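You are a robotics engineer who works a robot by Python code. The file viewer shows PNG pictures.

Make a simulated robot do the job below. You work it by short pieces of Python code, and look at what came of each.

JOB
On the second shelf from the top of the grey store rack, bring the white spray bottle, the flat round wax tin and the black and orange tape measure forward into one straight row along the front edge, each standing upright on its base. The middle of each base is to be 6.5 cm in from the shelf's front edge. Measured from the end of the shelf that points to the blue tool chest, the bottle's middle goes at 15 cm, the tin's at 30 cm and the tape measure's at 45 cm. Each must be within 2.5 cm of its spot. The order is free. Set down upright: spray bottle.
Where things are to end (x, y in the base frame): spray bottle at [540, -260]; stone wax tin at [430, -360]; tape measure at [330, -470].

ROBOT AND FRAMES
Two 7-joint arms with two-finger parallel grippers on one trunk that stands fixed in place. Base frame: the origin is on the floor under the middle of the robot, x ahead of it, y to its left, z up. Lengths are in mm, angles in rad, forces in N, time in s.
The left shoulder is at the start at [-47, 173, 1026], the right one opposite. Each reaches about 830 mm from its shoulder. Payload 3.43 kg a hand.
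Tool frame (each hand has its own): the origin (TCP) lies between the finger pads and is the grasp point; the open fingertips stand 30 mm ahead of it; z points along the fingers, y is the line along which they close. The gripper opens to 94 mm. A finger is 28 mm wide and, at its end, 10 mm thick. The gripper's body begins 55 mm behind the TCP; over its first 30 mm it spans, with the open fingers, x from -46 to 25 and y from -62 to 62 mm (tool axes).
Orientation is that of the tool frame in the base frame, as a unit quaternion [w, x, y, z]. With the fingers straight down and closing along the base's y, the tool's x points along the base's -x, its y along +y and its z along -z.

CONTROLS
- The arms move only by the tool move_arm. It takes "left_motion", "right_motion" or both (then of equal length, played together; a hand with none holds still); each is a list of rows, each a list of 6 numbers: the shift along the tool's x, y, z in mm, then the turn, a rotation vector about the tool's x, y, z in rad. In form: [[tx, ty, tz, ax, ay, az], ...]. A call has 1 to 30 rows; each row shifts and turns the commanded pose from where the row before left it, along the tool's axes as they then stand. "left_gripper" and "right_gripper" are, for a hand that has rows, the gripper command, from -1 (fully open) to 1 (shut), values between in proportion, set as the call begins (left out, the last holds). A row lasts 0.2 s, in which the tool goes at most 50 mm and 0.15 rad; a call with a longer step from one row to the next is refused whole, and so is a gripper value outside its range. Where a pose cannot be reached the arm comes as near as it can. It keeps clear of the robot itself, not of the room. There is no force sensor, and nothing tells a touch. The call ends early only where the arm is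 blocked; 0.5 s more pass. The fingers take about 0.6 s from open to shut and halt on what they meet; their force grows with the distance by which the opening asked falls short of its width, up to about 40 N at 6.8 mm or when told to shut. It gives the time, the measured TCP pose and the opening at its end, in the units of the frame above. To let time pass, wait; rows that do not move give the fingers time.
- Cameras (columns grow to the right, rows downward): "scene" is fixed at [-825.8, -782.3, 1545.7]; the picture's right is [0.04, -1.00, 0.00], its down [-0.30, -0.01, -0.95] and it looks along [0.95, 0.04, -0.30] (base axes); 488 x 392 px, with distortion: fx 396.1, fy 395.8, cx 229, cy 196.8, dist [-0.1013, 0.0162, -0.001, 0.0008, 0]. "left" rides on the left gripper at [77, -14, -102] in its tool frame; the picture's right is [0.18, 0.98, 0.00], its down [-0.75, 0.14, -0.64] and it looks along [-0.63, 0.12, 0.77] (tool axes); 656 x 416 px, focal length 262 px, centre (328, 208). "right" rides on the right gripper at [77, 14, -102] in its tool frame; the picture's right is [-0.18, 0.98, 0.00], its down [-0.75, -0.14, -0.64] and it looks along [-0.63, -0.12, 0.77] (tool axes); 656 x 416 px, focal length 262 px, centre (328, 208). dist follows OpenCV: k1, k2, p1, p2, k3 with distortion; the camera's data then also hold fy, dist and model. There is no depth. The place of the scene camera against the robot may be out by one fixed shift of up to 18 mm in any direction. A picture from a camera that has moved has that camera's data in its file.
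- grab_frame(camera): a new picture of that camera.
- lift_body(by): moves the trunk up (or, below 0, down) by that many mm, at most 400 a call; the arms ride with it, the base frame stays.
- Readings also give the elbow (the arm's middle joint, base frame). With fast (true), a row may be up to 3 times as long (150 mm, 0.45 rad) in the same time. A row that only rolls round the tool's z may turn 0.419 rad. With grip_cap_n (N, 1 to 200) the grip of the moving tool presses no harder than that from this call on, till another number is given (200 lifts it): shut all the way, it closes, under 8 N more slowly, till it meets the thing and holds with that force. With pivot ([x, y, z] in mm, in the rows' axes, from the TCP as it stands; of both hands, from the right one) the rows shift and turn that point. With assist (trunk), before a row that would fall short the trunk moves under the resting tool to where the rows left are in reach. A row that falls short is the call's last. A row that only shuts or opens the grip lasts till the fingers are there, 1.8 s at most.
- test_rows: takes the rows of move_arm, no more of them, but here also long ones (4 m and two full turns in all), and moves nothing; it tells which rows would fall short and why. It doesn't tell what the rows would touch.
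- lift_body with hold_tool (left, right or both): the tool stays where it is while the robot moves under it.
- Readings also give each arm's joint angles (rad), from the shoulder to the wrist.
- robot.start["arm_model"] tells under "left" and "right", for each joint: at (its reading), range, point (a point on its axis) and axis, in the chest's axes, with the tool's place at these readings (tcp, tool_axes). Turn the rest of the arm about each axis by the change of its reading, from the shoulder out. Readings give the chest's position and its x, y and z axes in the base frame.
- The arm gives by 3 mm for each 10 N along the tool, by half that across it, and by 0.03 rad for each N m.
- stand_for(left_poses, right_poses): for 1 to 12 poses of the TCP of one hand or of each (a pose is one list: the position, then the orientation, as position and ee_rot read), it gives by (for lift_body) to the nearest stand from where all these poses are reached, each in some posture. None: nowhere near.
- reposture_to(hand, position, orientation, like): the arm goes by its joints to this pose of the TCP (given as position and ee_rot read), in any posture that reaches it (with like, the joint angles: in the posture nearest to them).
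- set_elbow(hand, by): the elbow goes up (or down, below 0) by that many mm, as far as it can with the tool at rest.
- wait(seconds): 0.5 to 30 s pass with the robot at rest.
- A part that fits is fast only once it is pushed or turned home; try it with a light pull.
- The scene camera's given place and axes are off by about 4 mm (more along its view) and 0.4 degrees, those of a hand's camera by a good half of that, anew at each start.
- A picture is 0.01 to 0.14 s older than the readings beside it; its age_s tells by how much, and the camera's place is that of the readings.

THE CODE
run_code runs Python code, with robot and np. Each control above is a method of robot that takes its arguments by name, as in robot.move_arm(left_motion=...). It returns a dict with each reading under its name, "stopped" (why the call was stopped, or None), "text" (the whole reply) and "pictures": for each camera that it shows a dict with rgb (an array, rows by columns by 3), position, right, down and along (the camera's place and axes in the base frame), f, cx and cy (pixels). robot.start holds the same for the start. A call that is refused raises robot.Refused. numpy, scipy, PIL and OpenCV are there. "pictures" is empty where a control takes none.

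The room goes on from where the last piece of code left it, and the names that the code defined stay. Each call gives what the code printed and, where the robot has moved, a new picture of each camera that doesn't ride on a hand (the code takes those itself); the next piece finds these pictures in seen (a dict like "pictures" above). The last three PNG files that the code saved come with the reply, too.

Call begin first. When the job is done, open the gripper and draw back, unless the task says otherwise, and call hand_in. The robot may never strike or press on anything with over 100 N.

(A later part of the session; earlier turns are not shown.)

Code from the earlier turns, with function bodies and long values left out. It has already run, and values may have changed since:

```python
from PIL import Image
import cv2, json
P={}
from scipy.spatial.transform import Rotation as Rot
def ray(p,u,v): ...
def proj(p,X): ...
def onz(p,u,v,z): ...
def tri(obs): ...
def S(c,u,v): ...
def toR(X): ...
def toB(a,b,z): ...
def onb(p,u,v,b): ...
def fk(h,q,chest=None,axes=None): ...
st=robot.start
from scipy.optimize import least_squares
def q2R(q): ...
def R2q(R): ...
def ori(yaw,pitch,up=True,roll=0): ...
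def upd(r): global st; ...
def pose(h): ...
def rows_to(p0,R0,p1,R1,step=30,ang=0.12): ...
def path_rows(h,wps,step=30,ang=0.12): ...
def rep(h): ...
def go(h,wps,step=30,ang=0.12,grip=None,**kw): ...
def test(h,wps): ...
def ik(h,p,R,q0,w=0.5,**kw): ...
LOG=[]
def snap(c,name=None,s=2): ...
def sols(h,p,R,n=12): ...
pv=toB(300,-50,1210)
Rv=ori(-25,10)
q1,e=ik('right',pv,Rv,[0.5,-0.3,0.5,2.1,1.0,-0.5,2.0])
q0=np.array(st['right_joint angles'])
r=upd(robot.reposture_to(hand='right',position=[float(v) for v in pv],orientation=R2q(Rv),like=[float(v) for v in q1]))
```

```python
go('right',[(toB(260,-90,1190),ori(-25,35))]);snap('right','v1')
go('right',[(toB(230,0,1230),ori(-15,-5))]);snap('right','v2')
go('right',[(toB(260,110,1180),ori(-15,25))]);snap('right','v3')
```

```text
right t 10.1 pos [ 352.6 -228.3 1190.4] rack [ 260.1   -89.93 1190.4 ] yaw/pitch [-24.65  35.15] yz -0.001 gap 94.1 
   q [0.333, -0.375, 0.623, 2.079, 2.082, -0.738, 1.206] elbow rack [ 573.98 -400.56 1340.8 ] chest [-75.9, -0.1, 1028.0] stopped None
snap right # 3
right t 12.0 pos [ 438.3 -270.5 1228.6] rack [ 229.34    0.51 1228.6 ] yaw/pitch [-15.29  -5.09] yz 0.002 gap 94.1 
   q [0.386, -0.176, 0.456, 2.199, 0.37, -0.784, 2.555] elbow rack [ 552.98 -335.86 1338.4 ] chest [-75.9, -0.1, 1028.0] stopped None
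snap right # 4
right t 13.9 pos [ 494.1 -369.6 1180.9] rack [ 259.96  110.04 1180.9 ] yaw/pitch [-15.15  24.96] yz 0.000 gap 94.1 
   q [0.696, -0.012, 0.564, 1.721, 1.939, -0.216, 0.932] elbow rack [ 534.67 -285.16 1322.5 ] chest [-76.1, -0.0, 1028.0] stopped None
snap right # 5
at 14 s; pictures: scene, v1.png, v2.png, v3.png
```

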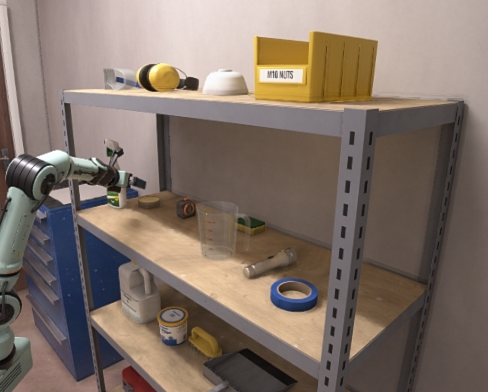

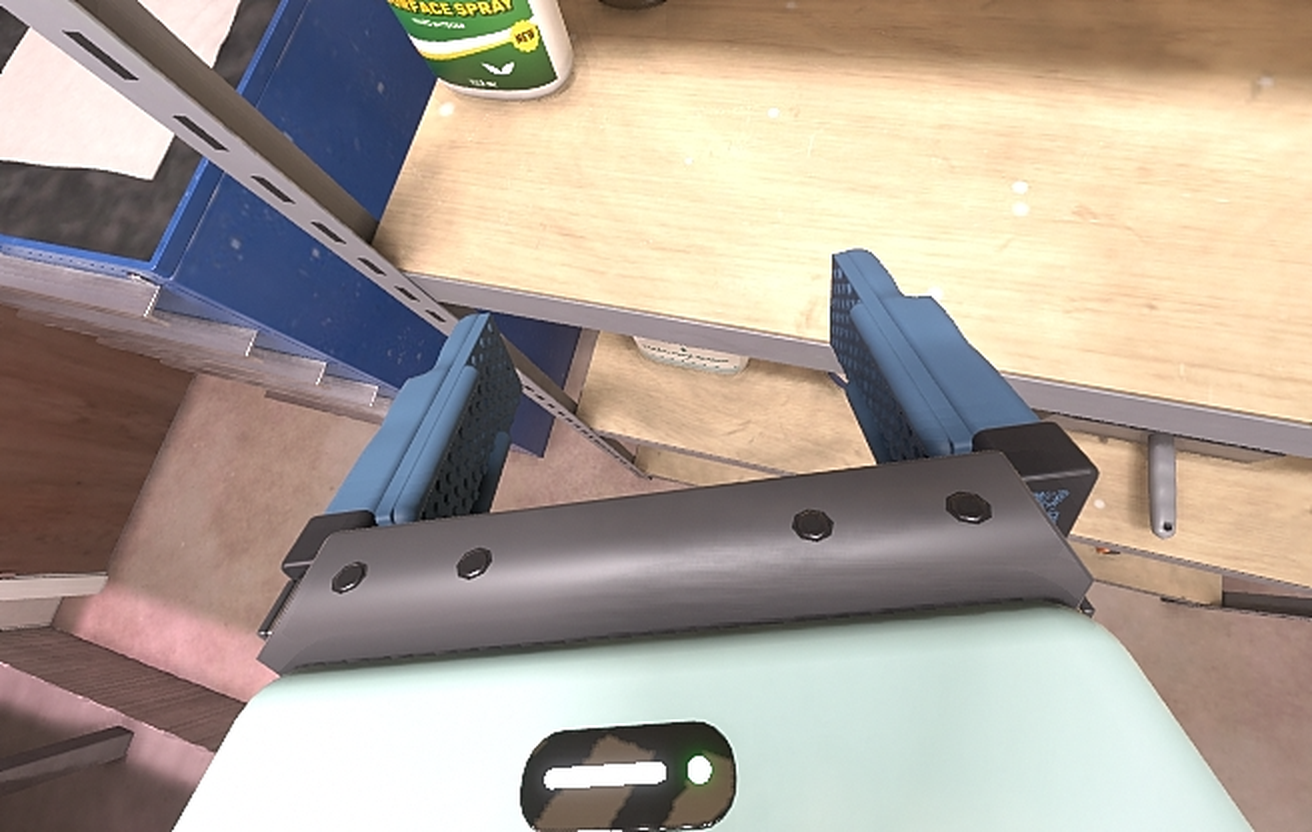

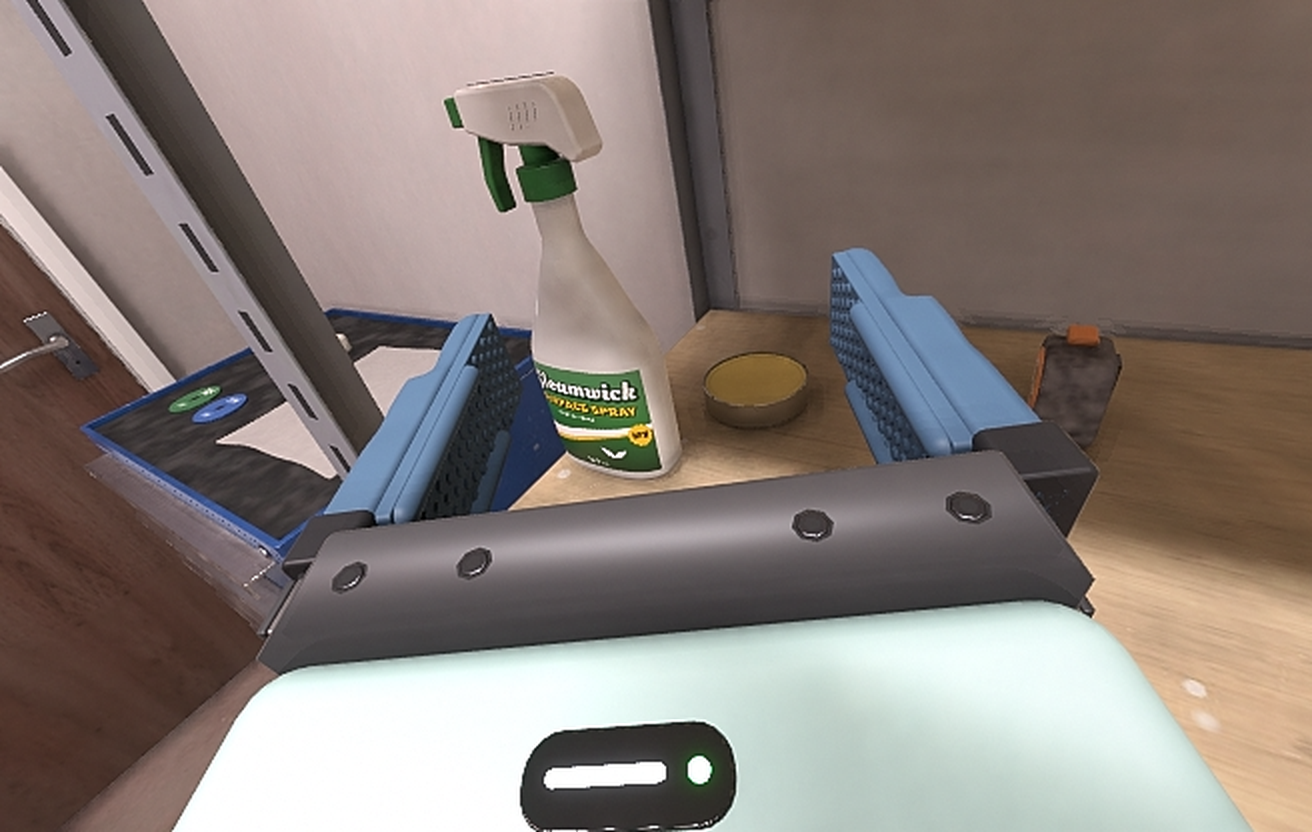

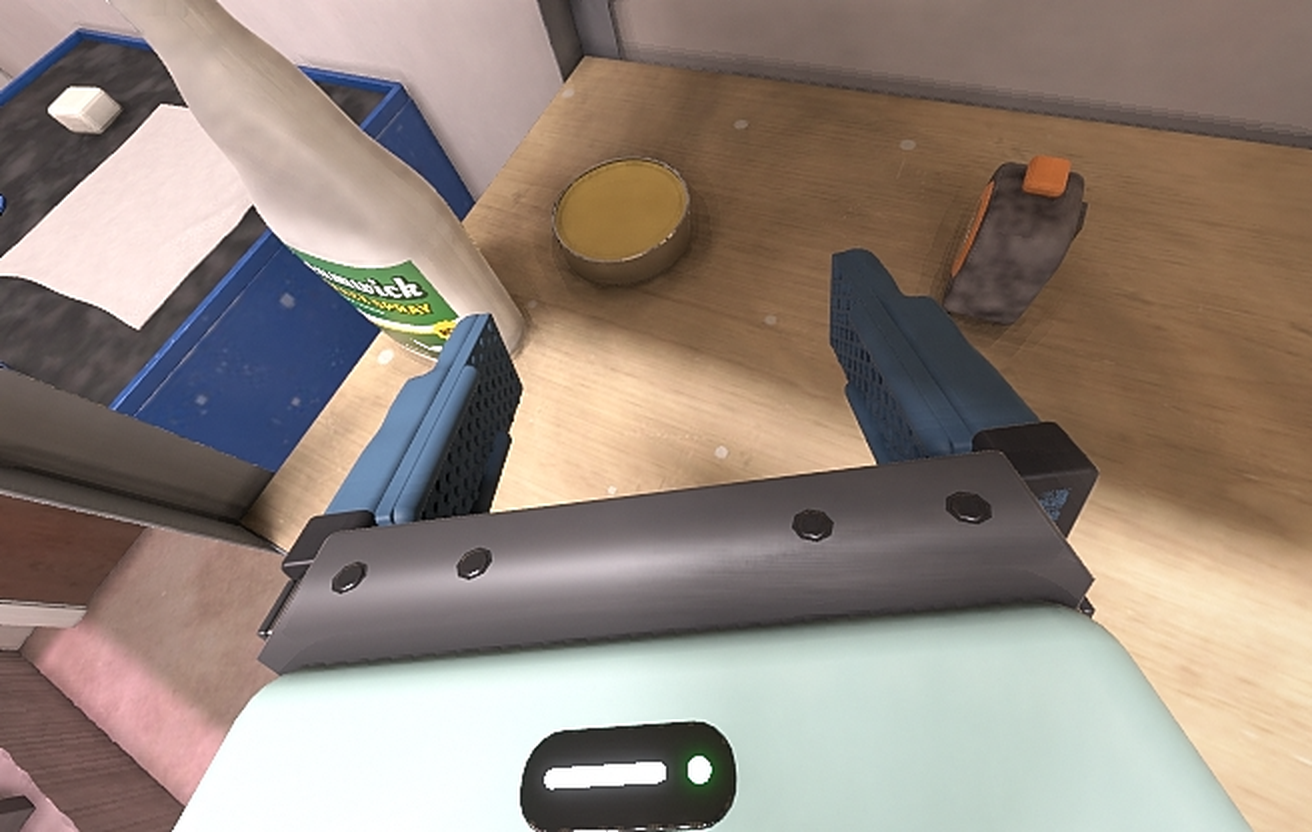

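```python
def L(i,u,v,s=2): return (LOG[i],(u+.5)/s-.5,(v+.5)/s-.5)
def T(n,obs):
    X,res=tri(obs);print(n,X,'rack',toR(X),'res',np.round(res,1).tolist());return X
T('spotA',[L(1,692,167),L(2,721,347),L(3,773,112),L(5,721,452)])
T('spotB',[L(3,446,109),L(4,563,473),L(5,385,356),L(1,1013,130)])
T('spotC',[L(2,696,184),L(5,741,124)])
T('spotD',[L(3,1020,187),L(4,1194,688),L(1,459,154)])
T('spotE',[L(3,1020,209),L(4,1205,721),L(1,450,142)])
T('backcorner',[L(2,580,166),L(4,709,309),L(5,584,56)])
T('tin top',[L(1,792,244),L(2,624,228),L(4,755,378),L(5,622,209)])
T('tape button',[L(1,570,329),L(2,886,149),L(4,1083,331),L(5,1048,174)])
T('NEW',[L(1,911,213),L(2,522,291),L(3,526,37),L(4,640,435)])
T('logo',[L(1,943,178),L(3,498,73),L(4,615,458)])
T('trigger tip',[L(2,331,68),L(4,506,210)])
T('collar',[L(2,370,33),L(4,546,180)])
```

```text
spotA [ 528.77 -391.22 1029.77] rack [ 250.72  149.85 1029.77] res [[-1.0, 0.7], [-0.0, 0.5], [-0.8, 0.3], [-0.3, -0.3]]
spotB [ 678.61 -213.94 1030.65] rack [  19.41  130.44 1030.65] res [[-1.3, -0.6], [0.5, 1.8], [-0.6, -0.8], [-1.0, 0.8]]
spotC [ 755.39 -500.35 1032.26] rack [ 167.65  387.26 1032.26] res [[0.3, 0.0], [-0.4, -0.1]]
spotD [ 400.91 -471.16 1028.09] rack [ 397.67  115.96 1028.09] res [[-0.9, -1.0], [-1.2, 1.4], [-1.5, 0.8]]
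spotE [ 389.3  -461.25 1029.19] rack [ 398.87  100.75 1029.19] res [[-0.6, -1.0], [-1.2, 1.3], [-1.3, 0.6]]
backcorner [ 905.61 -421.33 1033.37] rack [   5.55  437.6  1033.37] res [[-0.6, -0.7], [0.8, 1.3], [-0.6, -1.0]]
tin top [ 704.19 -394.53 1049.97] rack [ 129.03  276.23 1049.97] res [[-1.2, 0.8], [-0.1, -0.0], [-0.3, 1.9], [-1.2, -1.9]]
tape button [ 568.88 -568.48 1101.05] rack [ 347.7   303.55 1101.05] res [[-0.6, 1.0], [-0.2, -0.3], [-0.5, 2.8], [-0.5, -2.1]]
NEW [ 636.09 -280.05 1076.31] rack [  96.23  147.12 1076.31] res [[-1.6, 0.5], [-0.3, -0.2], [-2.2, -1.1], [0.4, 1.6]]
logo [ 648.12 -257.38 1055.81] rack [  71.69  139.6  1055.81] res [[-0.8, 0.1], [-0.5, -0.7], [-0.4, 0.6]]
trigger tip [ 930.14 -222.84 1194.41] rack [-152.15  314.59 1194.41] res [[-0.0, -1.1], [-0.2, 0.8]]
collar [ 534.   -262.93 1267.46] rack [ 156.31   62.83 1267.46] res [[-3.1, -3.0], [2.4, 2.9]]
at 14 s; pictures: none, as the robot has not moved
```

```python
tracks={'A':[(1,692,167),(2,721,347),(3,773,112),(5,721,452)],
'B':[(3,446,109),(4,563,473),(5,385,356),(1,1013,130)],
'C':[(2,696,184),(5,741,124)],
'D':[(3,1020,187),(4,1194,688),(1,459,154)],
'E':[(3,1020,209),(4,1205,721),(1,450,142)],
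'F':[(2,647,381),(3,689,160),(5,612,490)],
'G':[(2,739,275),(5,771,320)],
'H':[(2,809,179),(5,907,145)],
'I':[(2,1139,331),(3,1265,82)],
'corner':[(2,580,166),(4,709,309),(5,584,56)],
'NEW':[(1,911,213),(2,522,291),(3,526,37),(4,640,435)],
'logo':[(1,943,178),(3,498,73),(4,615,458)]}
def corr(p,d):
    Rc=np.stack([p['right'],p['down'],p['along']],1)
    Rn=Rc@Rot.from_rotvec(d[:3]).as_matrix()
    q=dict(p);q['right'],q['down'],q['along']=Rn.T;q['position']=p['position']+Rc@d[3:6];return q
def res(d):
    out=[]
    for k,tr in tracks.items():
        X,rs=tri([(corr(LOG[i],d),(u+.5)/2-.5,(v+.5)/2-.5) for i,u,v in tr]);out+=list(np.ravel(rs))
    return np.r_[out,d[:3]/0.005*.5,d[3:]/2.5*.5]
s=least_squares(res,np.zeros(6),x_scale=[.01]*3+[1]*3);DC=s.x
print(np.degrees(DC[:3]),DC[3:],np.std(res(np.zeros(6))),np.std(s.fun))
def L(i,u,v,s=2): return (corr(LOG[i],DC),(u+.5)/s-.5,(v+.5)/s-.5)
for k,tr in tracks.items(): T(k,[L(*t) for t in tr])
def crop(i,box,s=6,name='crop'):
    im=Image.fromarray(LOG[i]['rgb']).crop(box);im.resize((im.width*s,im.height*s),Image.BICUBIC).save(name+'.png')
crop(5,(260,60,360,160),10,'c1');crop(5,(450,60,570,180),8,'c2')
```

```text
[-0.09  0.07  0.04] [-1.96  2.04 -2.82] 0.7418369572918976 0.3853517071686864
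A [ 525.36 -388.82 1032.24] rack [ 251.44  145.73 1032.24] res [[0.2, -0.0], [0.4, -0.4], [-0.1, 0.5], [-0.1, -0.1]]
B [ 673.96 -212.38 1033.41] rack [  21.6   126.05 1033.41] res [[-0.4, -0.3], [0.6, 0.7], [-0.5, -0.4], [0.1, 0.1]]
C [ 757.47 -500.12 1029.62] rack [ 166.02  388.57 1029.62] res [[0.3, 0.0], [-0.4, -0.1]]
D [ 396.96 -467.45 1031.46] rack [ 397.83  110.54 1031.46] res [[-0.1, -0.1], [-0.2, 0.2], [-0.2, 0.1]]
E [ 385.45 -457.61 1032.55] rack [ 399.02   95.45 1032.55] res [[0.2, -0.1], [-0.1, 0.1], [0.1, -0.1]]
F [ 527.99 -327.18 1032.71] rack [ 206.    104.01 1032.71] res [[0.4, -0.4], [-0.2, 0.5], [-0.3, -0.1]]
G [ 590.79 -446.98 1031.51] rack [ 246.31  233.13 1031.51] res [[0.4, -0.0], [-0.6, -0.1]]
H [ 678.62 -585.29 1030.  ] rack [ 281.99  393.04 1030.  ] res [[0.1, -0.0], [-0.1, -0.0]]
I [ 371.44 -598.96 1037.3 ] rack [ 508.87  185.49 1037.3 ] res [[0.3, -0.6], [-0.7, 0.8]]
corner [ 907.39 -420.07 1031.09] rack [   3.41  437.97 1031.09] res [[-0.5, -0.6], [0.5, 1.0], [-0.3, -0.6]]
NEW [ 628.82 -277.53 1080.12] rack [  99.59  140.2  1080.12] res [[-0.3, 0.1], [-0.0, -0.6], [-0.9, -0.1], [0.5, 0.8]]
logo [ 641.14 -255.38 1059.75] rack [  75.22  133.24 1059.75] res [[0.3, -0.2], [0.7, -0.0], [-0.3, -0.2]]
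at 14 s; pictures: c1.png, c2.png
```

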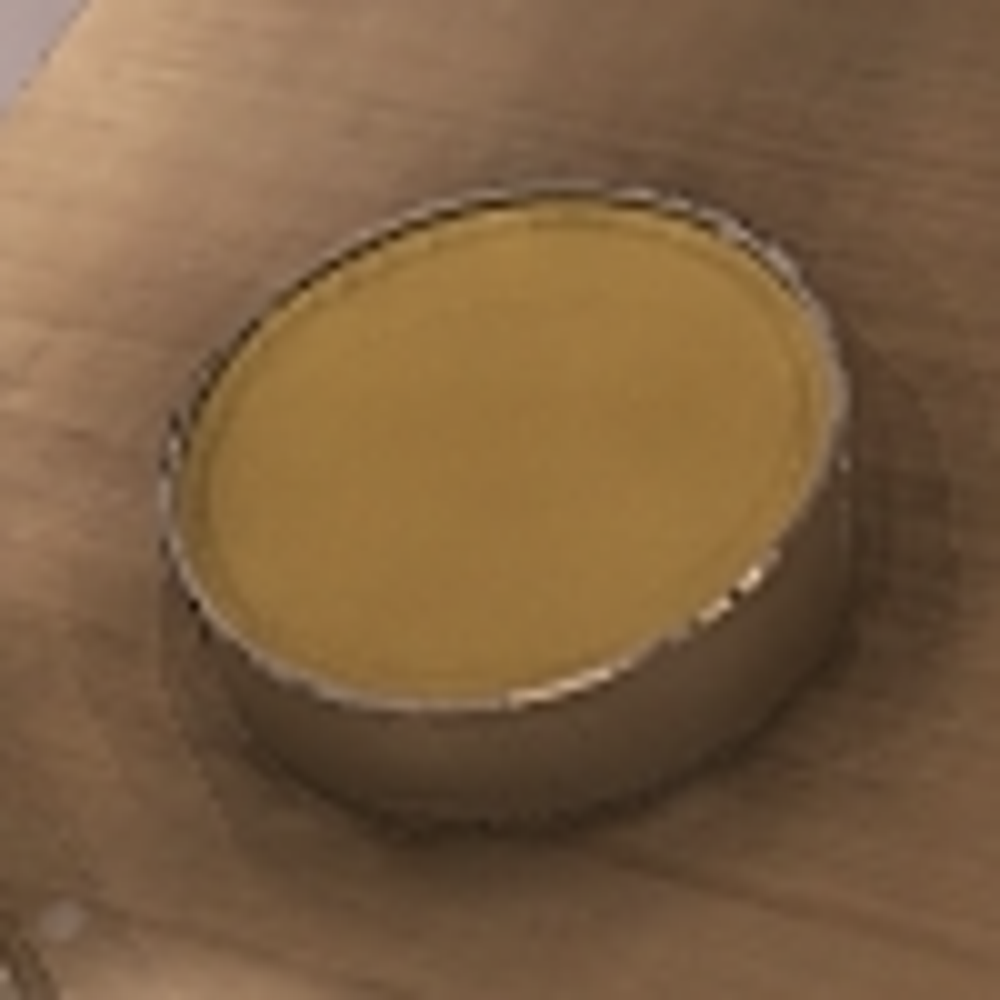

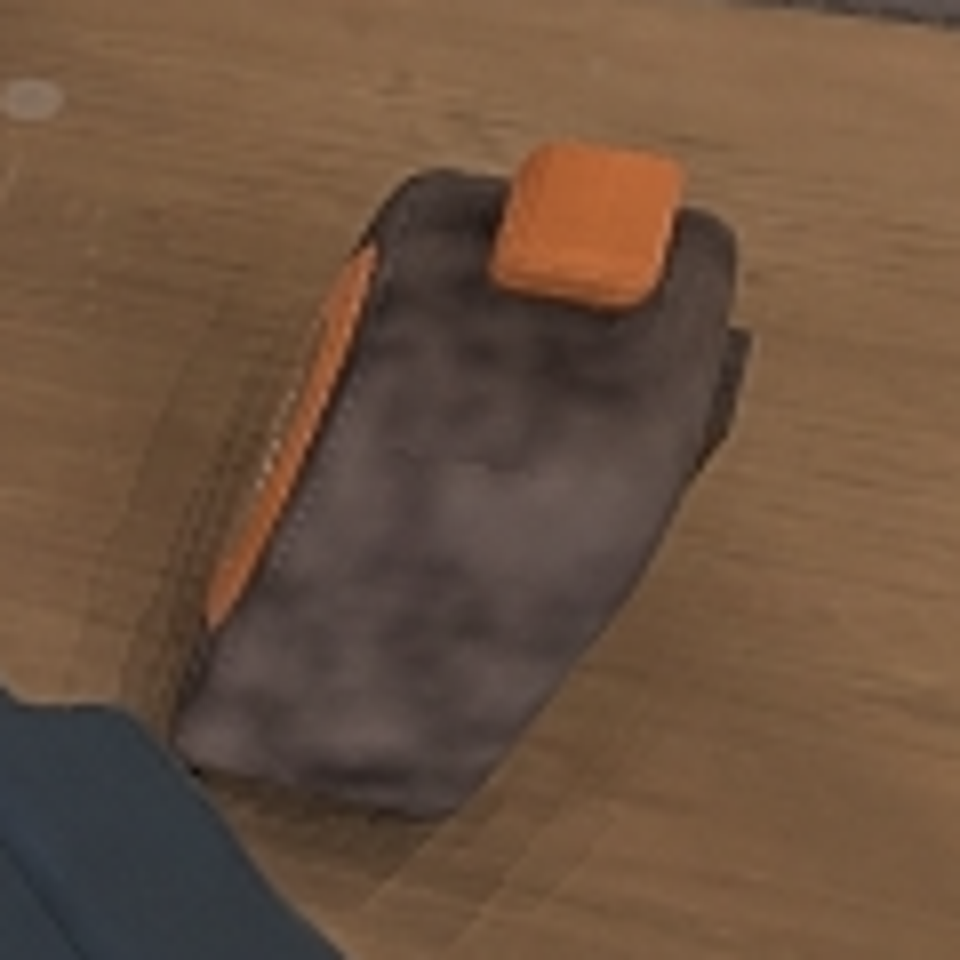

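```python
ZS=1031.
def C(i,box,s,u,v): return (corr(LOG[i],DC),box[0]+(u+.5)/s-.5,box[1]+(v+.5)/s-.5)
rim=[C(5,(260,60),10,*x) for x in [(160,490),(190,390),(290,280),(430,205),(570,182),(700,205),(810,280),(850,390),(820,510),(720,615),(570,697),(430,712),(290,680),(200,610)]]
bot=[C(5,(260,60),10,*x) for x in [(300,780),(420,822),(550,830),(700,770),(800,680)]]
def f(x): return [np.linalg.norm(onz(*o,x[3])[:2]-x[:2])-x[2] for o in rim]+[np.linalg.norm(onz(*o,ZS)[:2]-x[:2])-x[2] for o in bot]
s=least_squares(f,[704,-394,40,1055]);print('tin',s.x,toR([*s.x[:2],0]),np.round(s.fun,1));TIN=s.x
print('front edge',[toR(onz(*L(3,u,v),ZS))[:2] for u,v in [(410,274),(600,303),(820,339),(1030,378),(1300,421)]])
print('end edge',[toR(onz(*L(3,u,v),ZS))[:2] for u,v in [(381,218),(436,82)]],[toR(onz(*L(5,u,v),ZS))[:2] for u,v in [(277,471),(375,335),(470,208),(560,82)]])
print('tape front bottom',[toR(onz(*C(5,(450,60),8,u,v),ZS+1))[:2] for u,v in [(185,768),(455,818)]])
T('tape button',[L(2,886,149),L(4,1083,331),L(5,1048,174),L(1,570,329)])
print('bottle base',[toR(onz(*L(3,u,v),ZS))[:2] for u,v in [(440,81),(470,95),(510,100),(545,97),(565,83),(574,62)]])
print('bottle base',[toR(onz(*L(4,u,v),ZS))[:2] for u,v in [(572,460),(600,473),(640,480),(668,474),(682,452)]])
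crop(2,(130,0,300,180),5,'c1');crop(4,(210,20,360,250),4,'c2')
```

```text
tin [ 698.48 -391.58   45.23 1053.3 ] [130.98 270.1    0.  ] [ 0.2  0.2 -0.2  0.2  0.1 -0.2  0.   0.2  0.5 -0.3  0.6 -0.2 -0.5 -0.4
  0.4 -0.4  0.9 -0.1 -0.9]
front edge [array([40.92, -2.25]), array([174.73,  -0.51]), array([306.18,  -0.24]), array([412.95,  -2.56]), array([528.64,  -1.52])]
end edge [array([ 3.09, 35.04]), array([  3.47, 150.18])] [array([ 3.37, 33.37]), array([  1.78, 137.48]), array([  2.81, 256.75]), array([  0.21, 401.63])]
tape front bottom [array([335.01, 268.64]), array([368.39, 271.32])]
tape button [ 564.58 -565.11 1102.96] rack [ 348.36  298.12 1102.96] res [[0.4, -0.9], [-0.1, 1.7], [-0.4, -0.8], [0.1, 0.3]]
bottle base [array([  6.41, 151.33]), array([ 34.85, 141.38]), array([ 67.28, 140.01]), array([ 92.82, 144.93]), array([104.1 , 157.88]), array([105.51, 176.17])]
bottle base [array([ 13.74, 145.36]), array([ 48.14, 139.65]), array([ 84.91, 143.61]), array([102.81, 157.13]), array([100.54, 184.66])]
at 14 s; pictures: c1.png, c2.png
```

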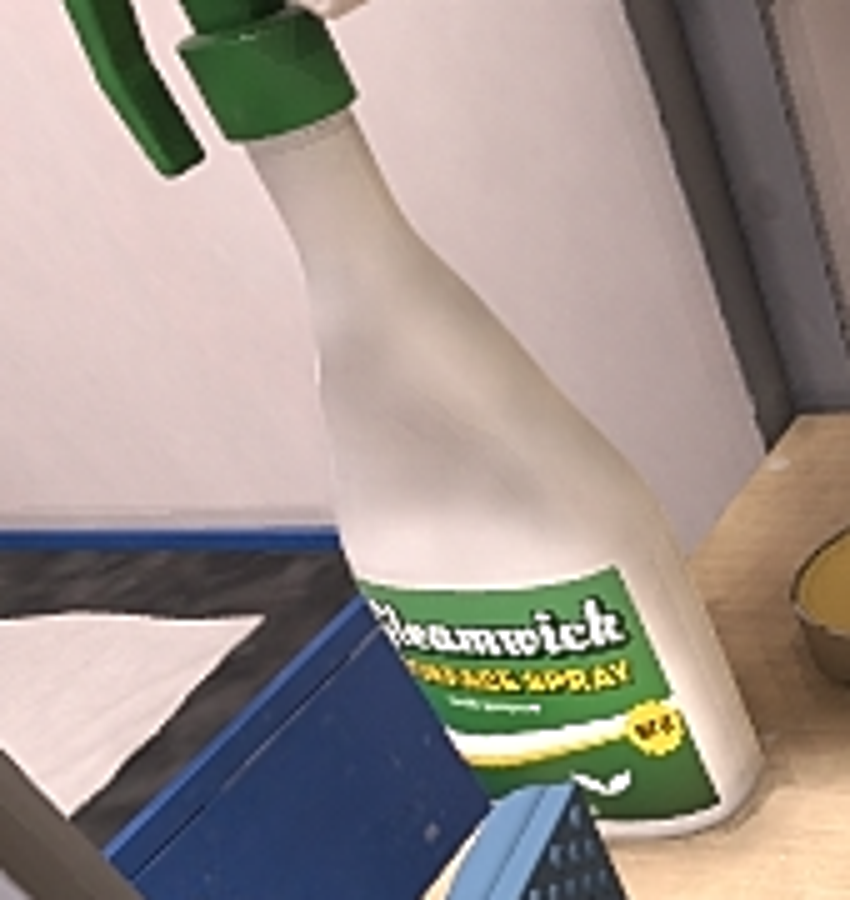

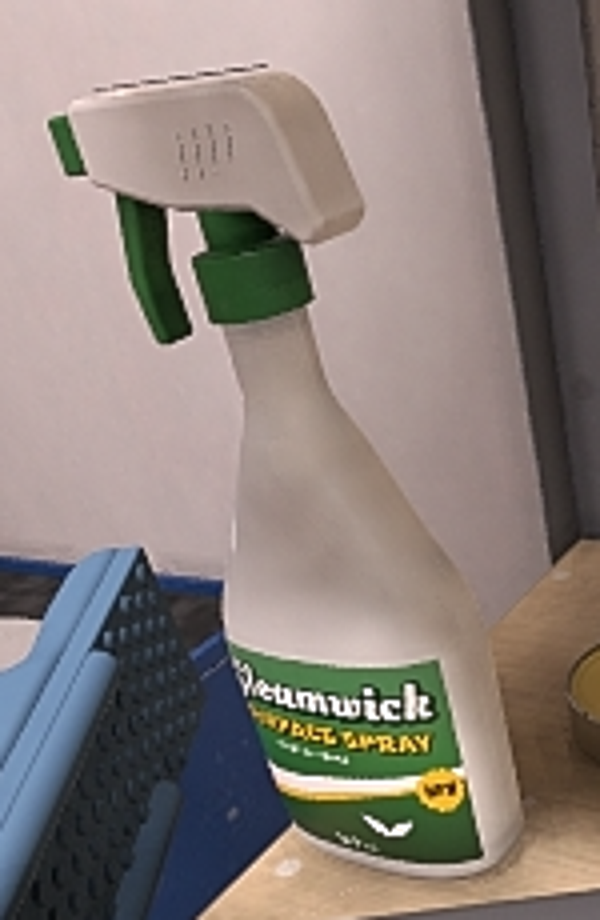

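```python
p,R=pose('right')
def ontool(o,ax,val,p,R):
    c,d=ray(*o);c=R.T@(c-p);d=R.T@d;return c+d*(val-c[ax])/d[ax]
print('cam in tool',R.T@(LOG[5]['position']-p),R.T@(corr(LOG[5],DC)['position']-p))
for uv in [(490,314),(523,388),(833,254),(830,340)]:
    print(uv,ontool(L(5,*uv),2,30,p,R),ontool((LOG[5],(uv[0]+.5)/2-.5,(uv[1]+.5)/2-.5),2,30,p,R))
upd(robot.move_arm(right_motion=[[0]*6],right_gripper=1));rep('right');snap('right','closed')
upd(robot.move_arm(right_motion=[[0]*6],right_gripper=-1));rep('right')
def tinpose(yaw,pitch,back=15,h=28,c=None):
    c=TIN[:2] if c is None else c
    d=np.array([np.cos(np.radians(yaw)),np.sin(np.radians(yaw))])
    return np.r_[c-back*d,ZS+h],ori(yaw,pitch)
for yaw,pit in [(-8,25),(-3,25),(0,25),(-3,30)]:
    print(yaw,pit);test('right',[tinpose(yaw,pit,110,70),tinpose(yaw,pit,80,28),tinpose(yaw,pit,10,28)])
    q,e=ik('right',*tinpose(yaw,pit,10,28),st['right_joint angles']);print(q,e,toR(fk('right',q)[2][3:6]))
```

```text
cam in tool [  75.63   14.33 -103.15] [  76.23   12.46 -106.63]
(490, 314) [ 11.04 -49.51  30.  ] [ 12.39 -46.19  30.  ]
(523, 388) [-16.5  -49.33  30.  ] [-14.4  -45.99  30.  ]
(833, 254) [11.31 48.66 30.  ] [12.68 49.41 30.  ]
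(830, 340) [-16.15  48.56  30.  ] [-14.02  49.3   30.  ]
right t 14.8 pos [ 494.2 -369.7 1180.8] rack [ 259.96  110.18 1180.8 ] yaw/pitch [-15.15  24.96] yz 0.000 gap 0.0 
   q [0.695, -0.012, 0.562, 1.719, 1.943, -0.218, 0.93] elbow rack [ 534.67 -285.16 1322.5 ] chest [-76.0, -0.1, 1028.0] stopped None
snap right # 6
right t 15.8 pos [ 494.2 -369.7 1180.8] rack [ 259.96  110.18 1180.8 ] yaw/pitch [-15.15  24.96] yz 0.000 gap 93.9 
   q [0.695, -0.012, 0.562, 1.719, 1.943, -0.218, 0.93] elbow rack [ 534.67 -285.16 1322.5 ] chest [-76.0, -0.1, 1028.0] stopped None
-8 25
every row is in reach
[ 0.49  0.82  0.68  0.84  1.98 -0.37  0.36] 0.006631112776991157 [[ 439.12 -117.86 1148.22]
 [ 389.88  -30.27 1163.66]
 [ 248.81  113.65 1145.6 ]]
-3 25
every row is in reach
[ 0.56  0.87  0.86  0.79  2.09 -0.41  0.09] 0.008329647556954135 [[ 448.04 -110.1  1133.  ]
 [ 402.61  -20.88 1150.62]
 [ 261.99  124.52 1145.62]]
0 25
every row is in reach
[ 0.58  0.91  0.96  0.75  2.15 -0.45 -0.07] 0.009294941310542246 [[ 450.25 -106.38 1123.33]
 [ 407.88  -15.93 1142.26]
 [ 269.42  131.58 1145.63]]
-3 30
every row is in reach
[ 0.49  0.91  0.87  0.64  2.16 -0.57 -0.03] 0.010953147642808417 [[ 428.56 -112.31 1127.28]
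 [ 389.26  -21.65 1151.19]
 [ 256.46  130.65 1161.5 ]]
at 16 s; pictures: scene, closed.png
```

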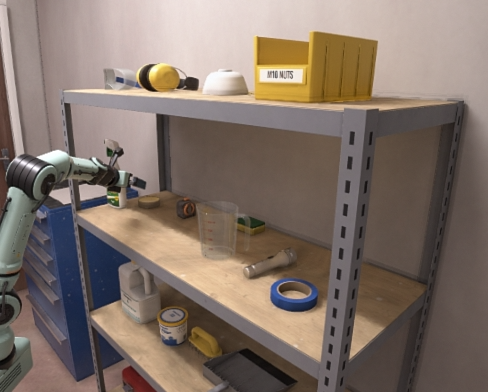

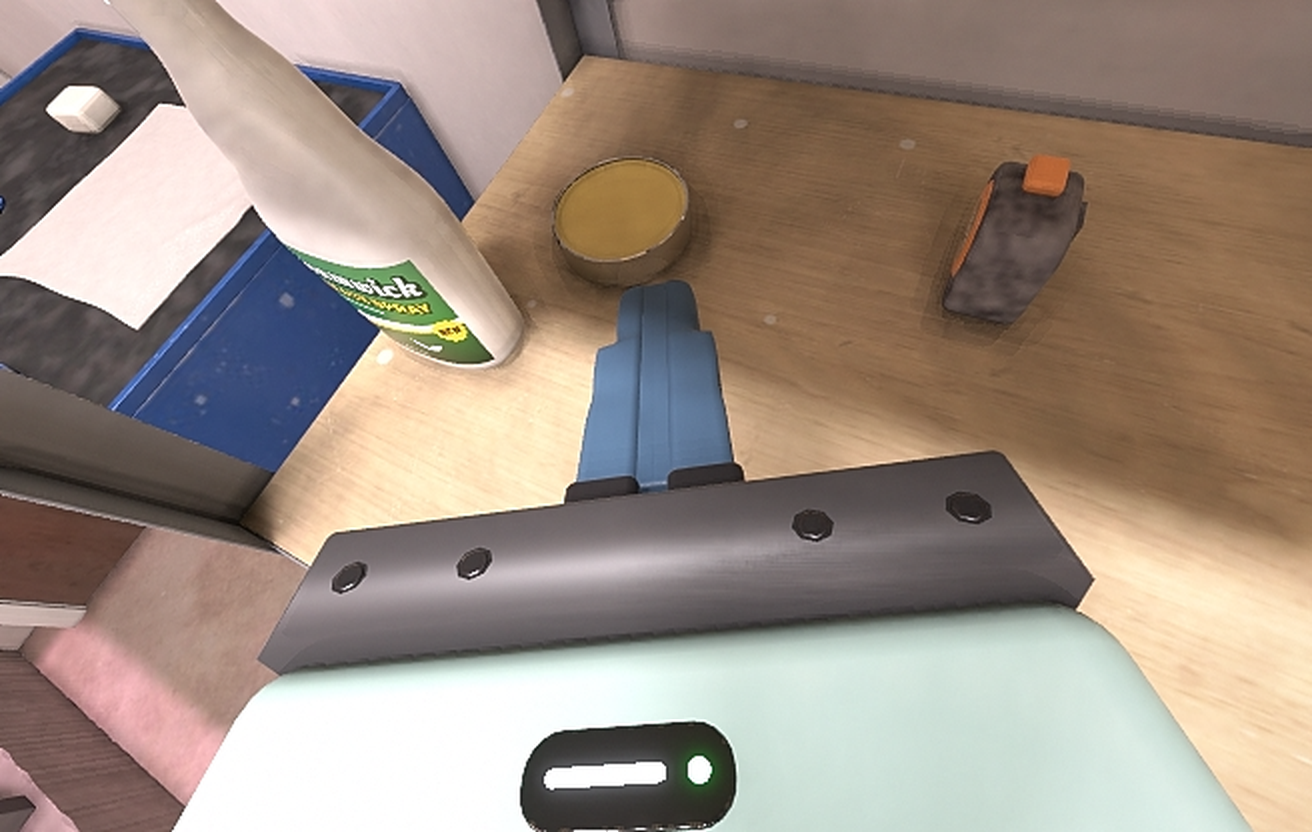

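```python
go('right',[tinpose(-4,25,130,90),tinpose(-4,25,100,45)],step=20,ang=.06)
snap('right')
```

```text
right t 18.0 pos [ 597.2 -382.5 1076.1] rack [ 196.17  192.07 1076.1 ] yaw/pitch [-3.82 25.16] yz 0.000 gap 93.9 
   q [0.637, 0.438, 0.536, 1.41, 2.021, -0.096, 0.56] elbow rack [ 506.66 -168.91 1240.2 ] chest [-76.1, -0.1, 1028.0] stopped None
snap right # 7
at 18 s; pictures: scene, right.png
```

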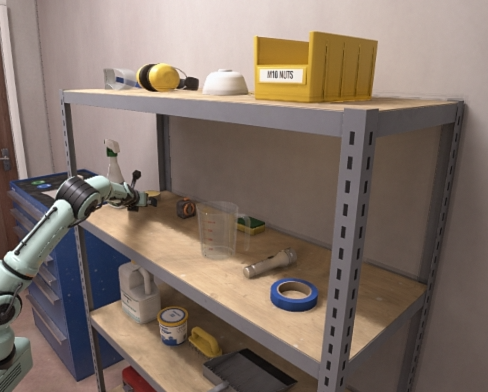

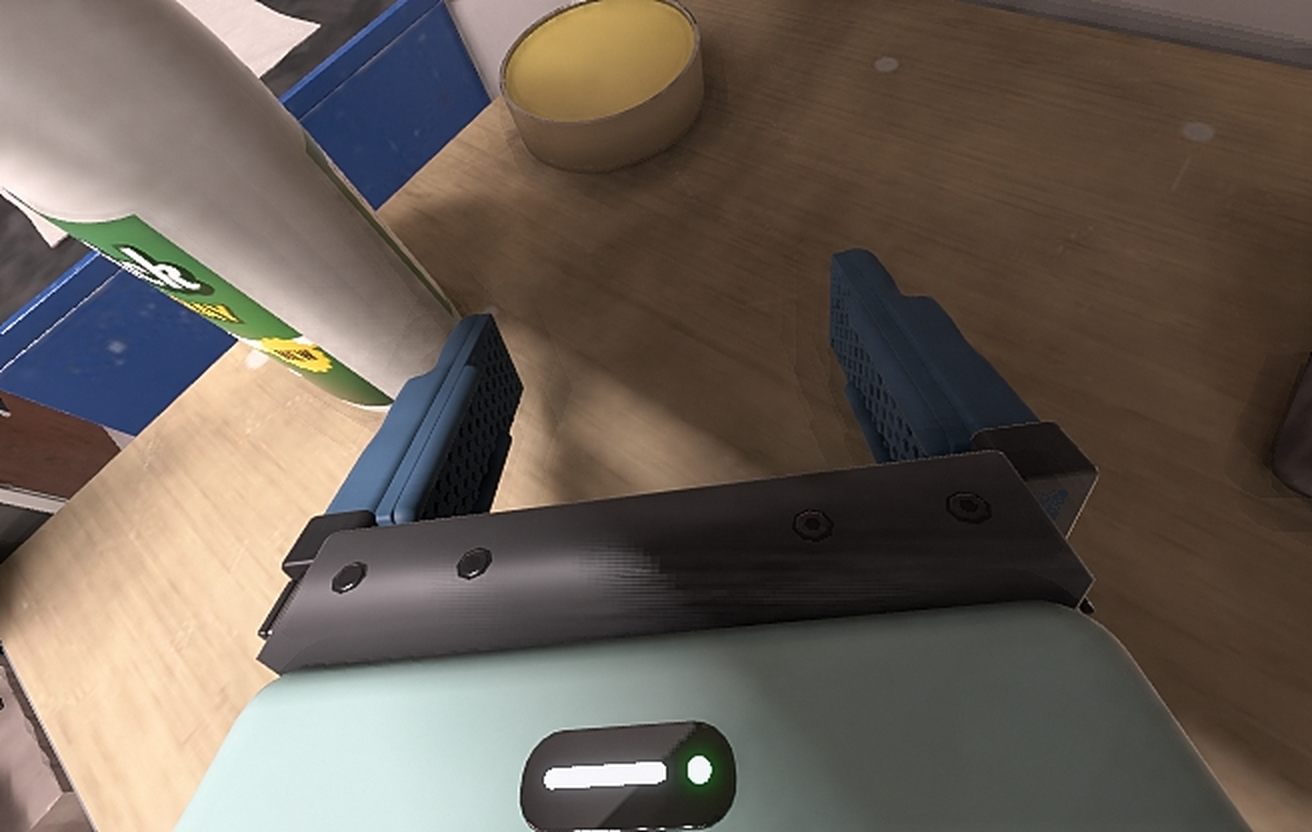

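```python
tracks['C'].append((7,886,64));tracks['H'].append((7,1198,131))
tracks.pop('I')
p7,R7=pose('right')
def resf(d):
    out=list(res(d))
    pc=corr(LOG[7],d)
    for (u,v),y,x in [((490,314),-47,13.5),((523,388),-47,-13.5),((833,254),47,13.5),((830,340),47,-13.5)]:
        X=ontool((pc,(u+.5)/2-.5,(v+.5)/2-.5),2,29,p7,R7);out+=[(X[1]-y)*.7,(X[0]-x)*.4]
    return np.array(out)
s=least_squares(resf,DC,x_scale=[.01]*3+[1]*3);DC=s.x;print(np.degrees(DC[:3]),DC[3:],np.std(s.fun),s.fun[-8:])
zs=[T(k,[L(*t) for t in tr])[2] for k,tr in tracks.items()]
crop(7,(235,0,365,100),8,'c1')
def circ(c,r,z,n=120):
    t=np.linspace(0,2*np.pi,n);return np.stack([c[0]+r*np.cos(t),c[1]+r*np.sin(t),0*t+z],1)
def overlay(i,curves,box=None,s=4,name='ov',cal=True):
    p=corr(LOG[i],DC) if cal else LOG[i];box=box or (0,0,p['rgb'].shape[1],p['rgb'].shape[0])
    im=Image.fromarray(p['rgb']).crop(box);im=np.array(im.resize((im.width*s,im.height*s),Image.BICUBIC))
    for cv in curves:
        for u,v in (proj(p,cv)-box[:2]+.5)*s-.5:
            if abs(u)<1e4 and abs(v)<1e4: cv2.circle(im,(int(round(u)),int(round(v))),1,(255,0,0),-1)
    Image.fromarray(im).save(name+'.png')
overlay(7,[circ(TIN,TIN[2],TIN[3]),circ(TIN,TIN[2],ZS)],(235,0,365,100),8,'c1')
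```

```text
[ 0.11  0.05 -0.03] [-1.6  2.7 -2. ] 0.4404981216260375 [-1.12  0.07 -0.98  0.05  0.7   0.08  0.62  0.06]
A [ 526.17 -389.33 1031.68] rack [ 251.23  146.68 1031.68] res [[0.2, 0.3], [0.3, -0.1], [-0.1, 0.7], [-0.1, -0.4]]
B [ 675.45 -212.53 1032.44] rack [  20.66  127.21 1032.44] res [[-0.3, -0.1], [0.5, 1.1], [-0.4, -0.7], [-0.0, 0.5]]
C [ 755.81 -499.36 1032.11] rack [ 166.65  386.86 1032.11] res [[0.3, -0.0], [-0.4, -0.3], [0.0, 0.5]]
D [ 398.05 -468.59 1030.44] rack [ 397.87  112.12 1030.44] res [[-0.2, -0.3], [0.1, 0.5], [-0.2, 0.1]]
E [ 386.46 -458.64 1031.62] rack [ 399.03   96.89 1031.62] res [[0.1, -0.3], [0.2, 0.4], [0.1, -0.1]]
F [ 528.33 -327.63 1032.84] rack [ 206.08  104.57 1032.84] res [[0.4, -0.3], [-0.1, 0.4], [-0.4, -0.1]]
G [ 590.31 -446.8  1032.92] rack [ 246.51  232.66 1032.92] res [[0.4, -0.0], [-0.6, -0.1]]
H [ 678.66 -584.95 1031.52] rack [ 281.73  392.82 1031.52] res [[-0.0, -0.0], [0.0, -0.5], [-0.2, 0.8]]
corner [ 905.18 -419.78 1033.56] rack [   4.76  436.21 1033.56] res [[-0.5, -0.6], [0.6, 1.1], [-0.4, -0.8]]
NEW [ 631.9  -278.13 1078.48] rack [  97.83  142.81 1078.48] res [[-0.4, 0.1], [0.0, -0.5], [-1.0, -0.3], [0.4, 0.9]]
logo [ 644.43 -255.83 1057.84] rack [  73.21  135.89 1057.84] res [[0.2, -0.1], [0.6, -0.2], [-0.3, -0.1]]
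at 18 s; pictures: c1.png
```

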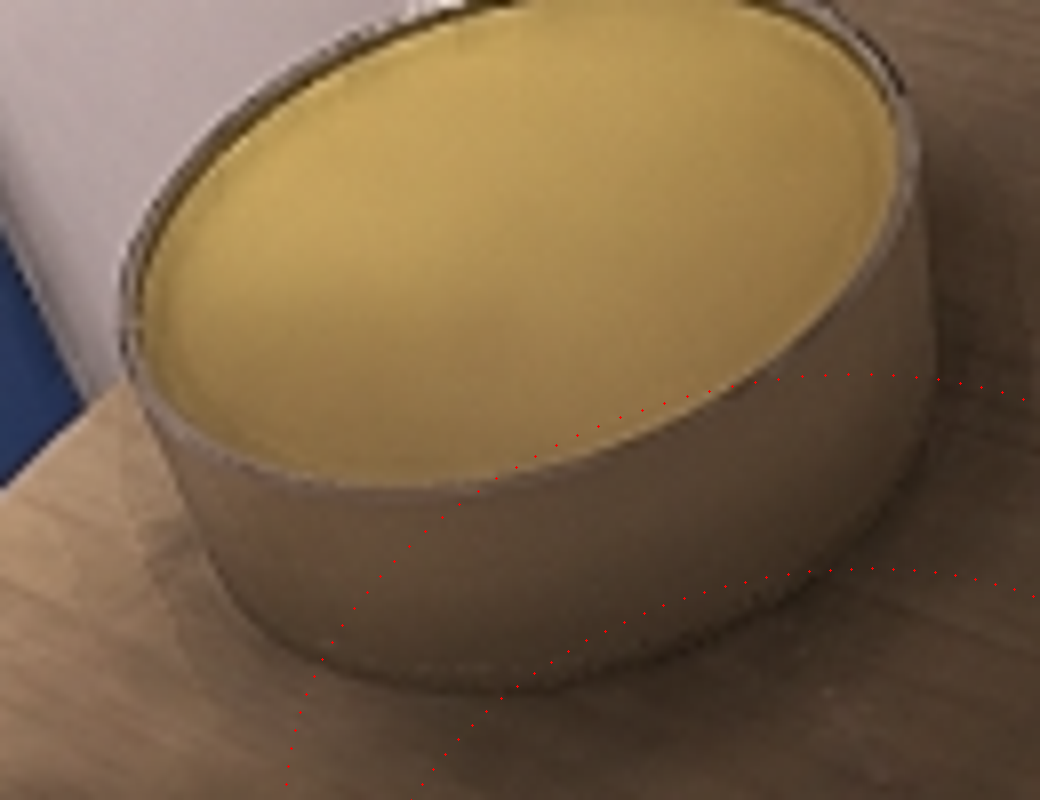

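```python
ZS=1032.
def fit_tin(rim,bot,x0):
    def f(x): return [np.linalg.norm(onz(*o,x[3])[:2]-x[:2])-x[2] for o in rim]+[np.linalg.norm(onz(*o,ZS)[:2]-x[:2])-x[2] for o in bot]
    s=least_squares(f,x0);print('tin',s.x,toR([*s.x[:2],0]),np.round(s.fun,1));return s.x
rim7=[C(7,(235,0),8,*x) for x in [(120,310),(150,215),(230,118),(330,45),(830,10),(895,75),(921,150),(890,240),(790,355),(650,440),(450,497),(300,492),(190,450),(135,385)]]
bot7=[C(7,(235,0),8,*x) for x in [(270,635),(380,682),(500,693),(650,665),(800,592),(900,495)]]
TIN2=fit_tin(rim7,bot7,TIN)
sc=snap('scene','sc',1);snap('right');snap('left')
a=Image.fromarray(P['scene']['rgb']).crop((90,130,230,250)).resize((700,600),Image.BICUBIC)
b=Image.fromarray(sc['rgb']).crop((90,130,230,250)).resize((700,600),Image.BICUBIC)
Image.fromarray(np.hstack([a,b])).save('cmp.png')
```

```text
tin [ 716.24 -379.19   33.88 1089.93] [109.66 273.9    0.  ] [ -1.4  -1.4  -0.9  -0.1   0.4   0.3   0.7  -0.   -0.5  -0.6  -0.5  -0.7
  -0.8  -1.2  20.8   3.3 -10.6 -16.8  -3.7  13.8]
snap scene # 8
snap right # 9
snap left # 10
at 18 s; pictures: right.png, left.png, cmp.png
```

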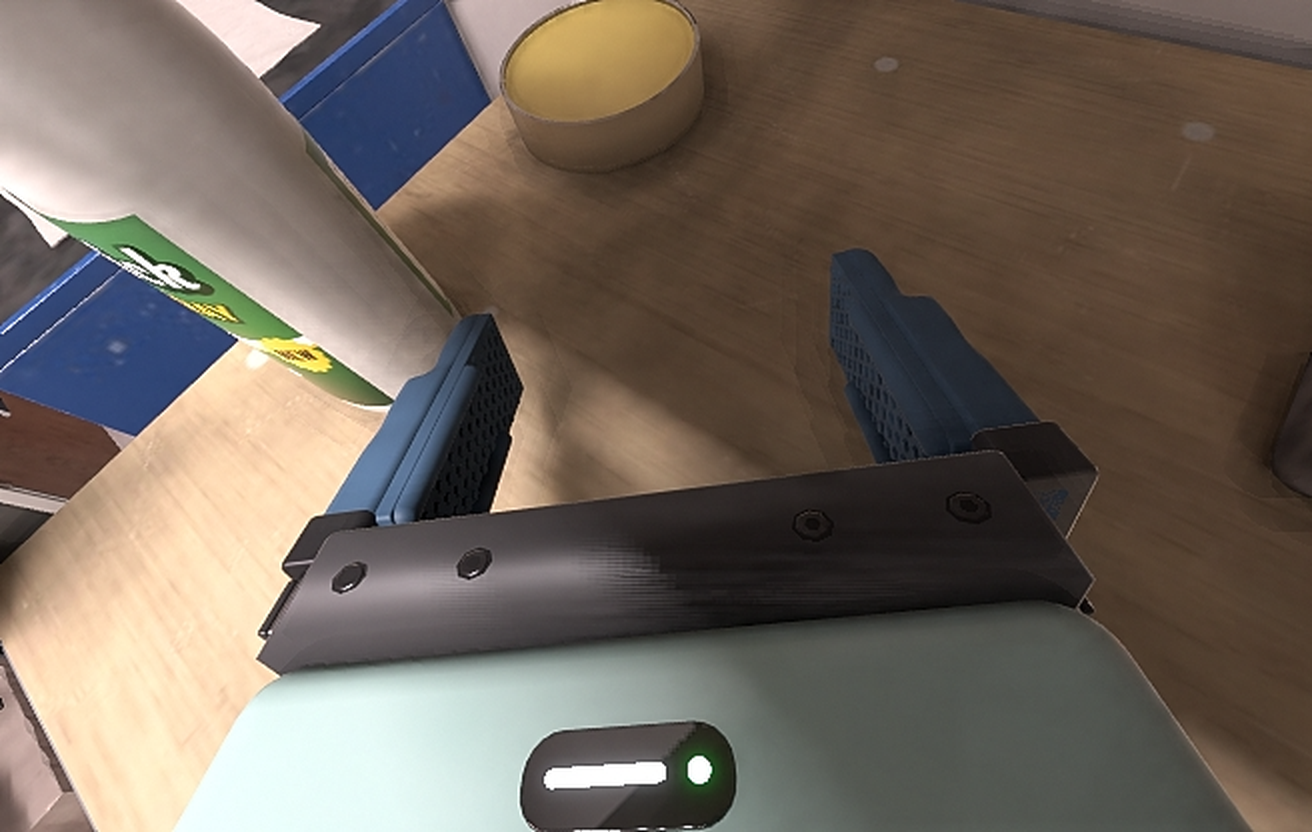

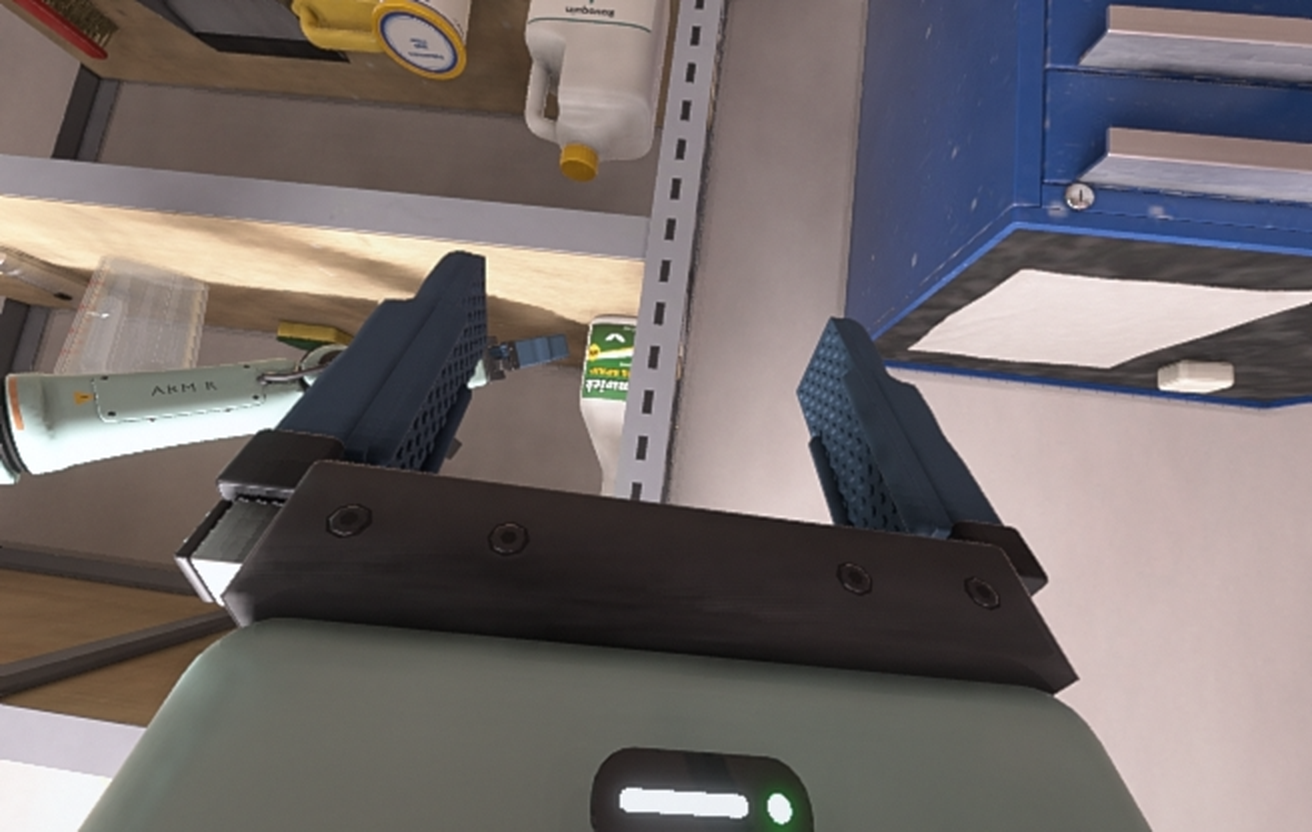

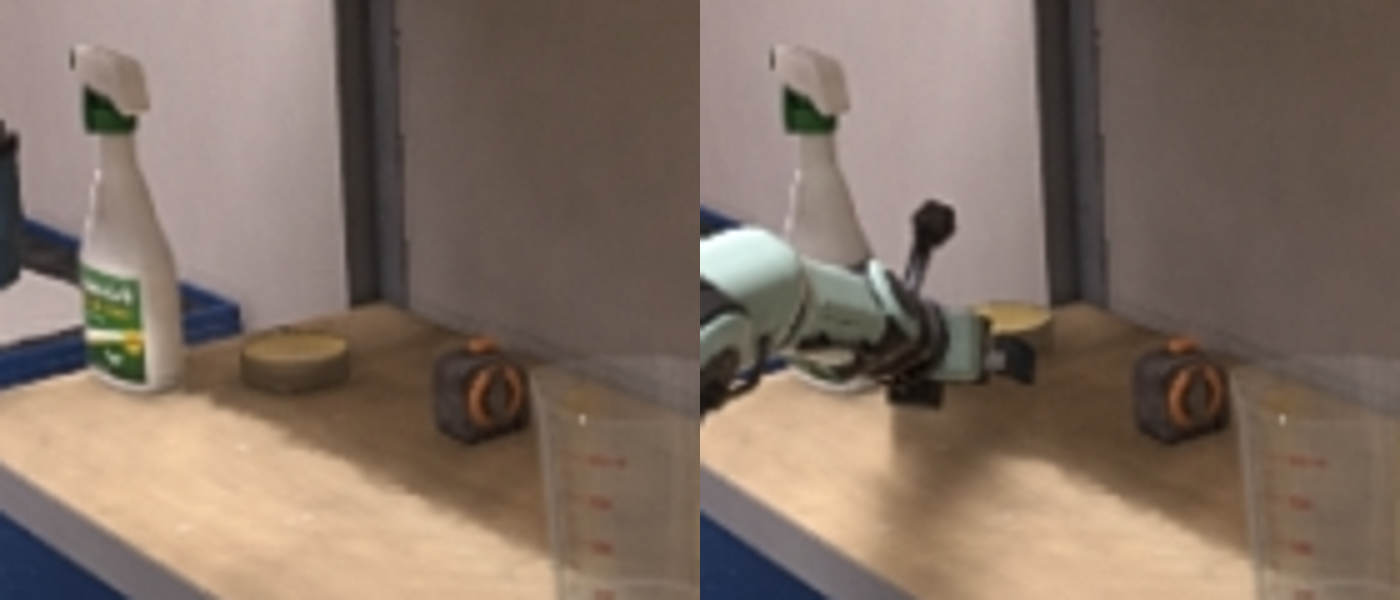

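```python
TIN2=fit_tin(rim7,bot7,[800,-375,45,1054])
overlay(7,[circ(TIN2,TIN2[2],TIN2[3]),circ(TIN2,TIN2[2],ZS)],(235,0,365,100),8,'c1')
overlay(8,[circ(TIN2,TIN2[2],TIN2[3]),circ(TIN,TIN[2],TIN[3])],(110,160,200,230),10,'c2',cal=False)
sh=np.array([-46,-173.5,1024.6]);print(np.linalg.norm(TIN2[:2]-sh[:2]))
for back in (45,30,15):
  for pit in (0,10,20):
    pp,RR=tinpose(-13,pit,back,28,TIN2[:2]);q,e=ik('right',pp,RR,st['right_joint angles']);print(back,pit,pp,q,round(e,1),robot.stand_for(right_poses=[list(map(float,pp))+R2q(RR)])['text'])
```

```text
tin [ 777.41 -376.72   44.68 1056.14] [ 64.65 315.41   0.  ] [-0.2 -0.4 -0.2  0.6 -0.1 -0.3  0.3 -0.4 -0.5 -0.3  0.4  0.4  0.6  0.1
 -0.1 -0.5 -0.3 -0.1  0.4  0.7]
848.1209770916487
45 0 [ 733.57 -366.6  1060.  ] [ 0.56  1.2   1.32  0.79  0.15 -0.39  1.48] 0.0 by: None
45 10 [ 733.57 -366.6  1060.  ] [ 0.4   1.    0.76  0.71  0.9  -0.3   1.31] 0.0 by: None
45 20 [ 733.57 -366.6  1060.  ] [ 0.25  1.01  0.5   0.46  1.99 -0.38  0.41] 0.0 by: None
30 0 [ 748.18 -369.97 1060.  ] [ 0.45  1.23  1.29  0.58  0.21 -0.28  1.41] 0.0 by: None
30 10 [ 748.18 -369.97 1060.  ] [ 0.21  1.06  0.24  0.44  1.81 -0.13  0.8 ] 0.0 by: None
30 20 [ 748.18 -369.97 1060.  ] [ 0.2   1.12  0.55  0.23  2.13 -0.43  0.17] 10.0 by: None
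15 0 [ 762.8  -373.34 1060.  ] [ 0.28  1.27  1.09  0.23  0.53 -0.1   1.24] 5.3 by: None
15 10 [ 762.8  -373.34 1060.  ] [ 0.21  1.17  0.51  0.23  2.01 -0.21  0.33] 11.3 by: None
15 20 [ 762.8  -373.34 1060.  ] [ 0.2   1.13  0.55  0.23  2.12 -0.41  0.18] 24.1 by: None
at 18 s; pictures: scene, c1.png, c2.png
```

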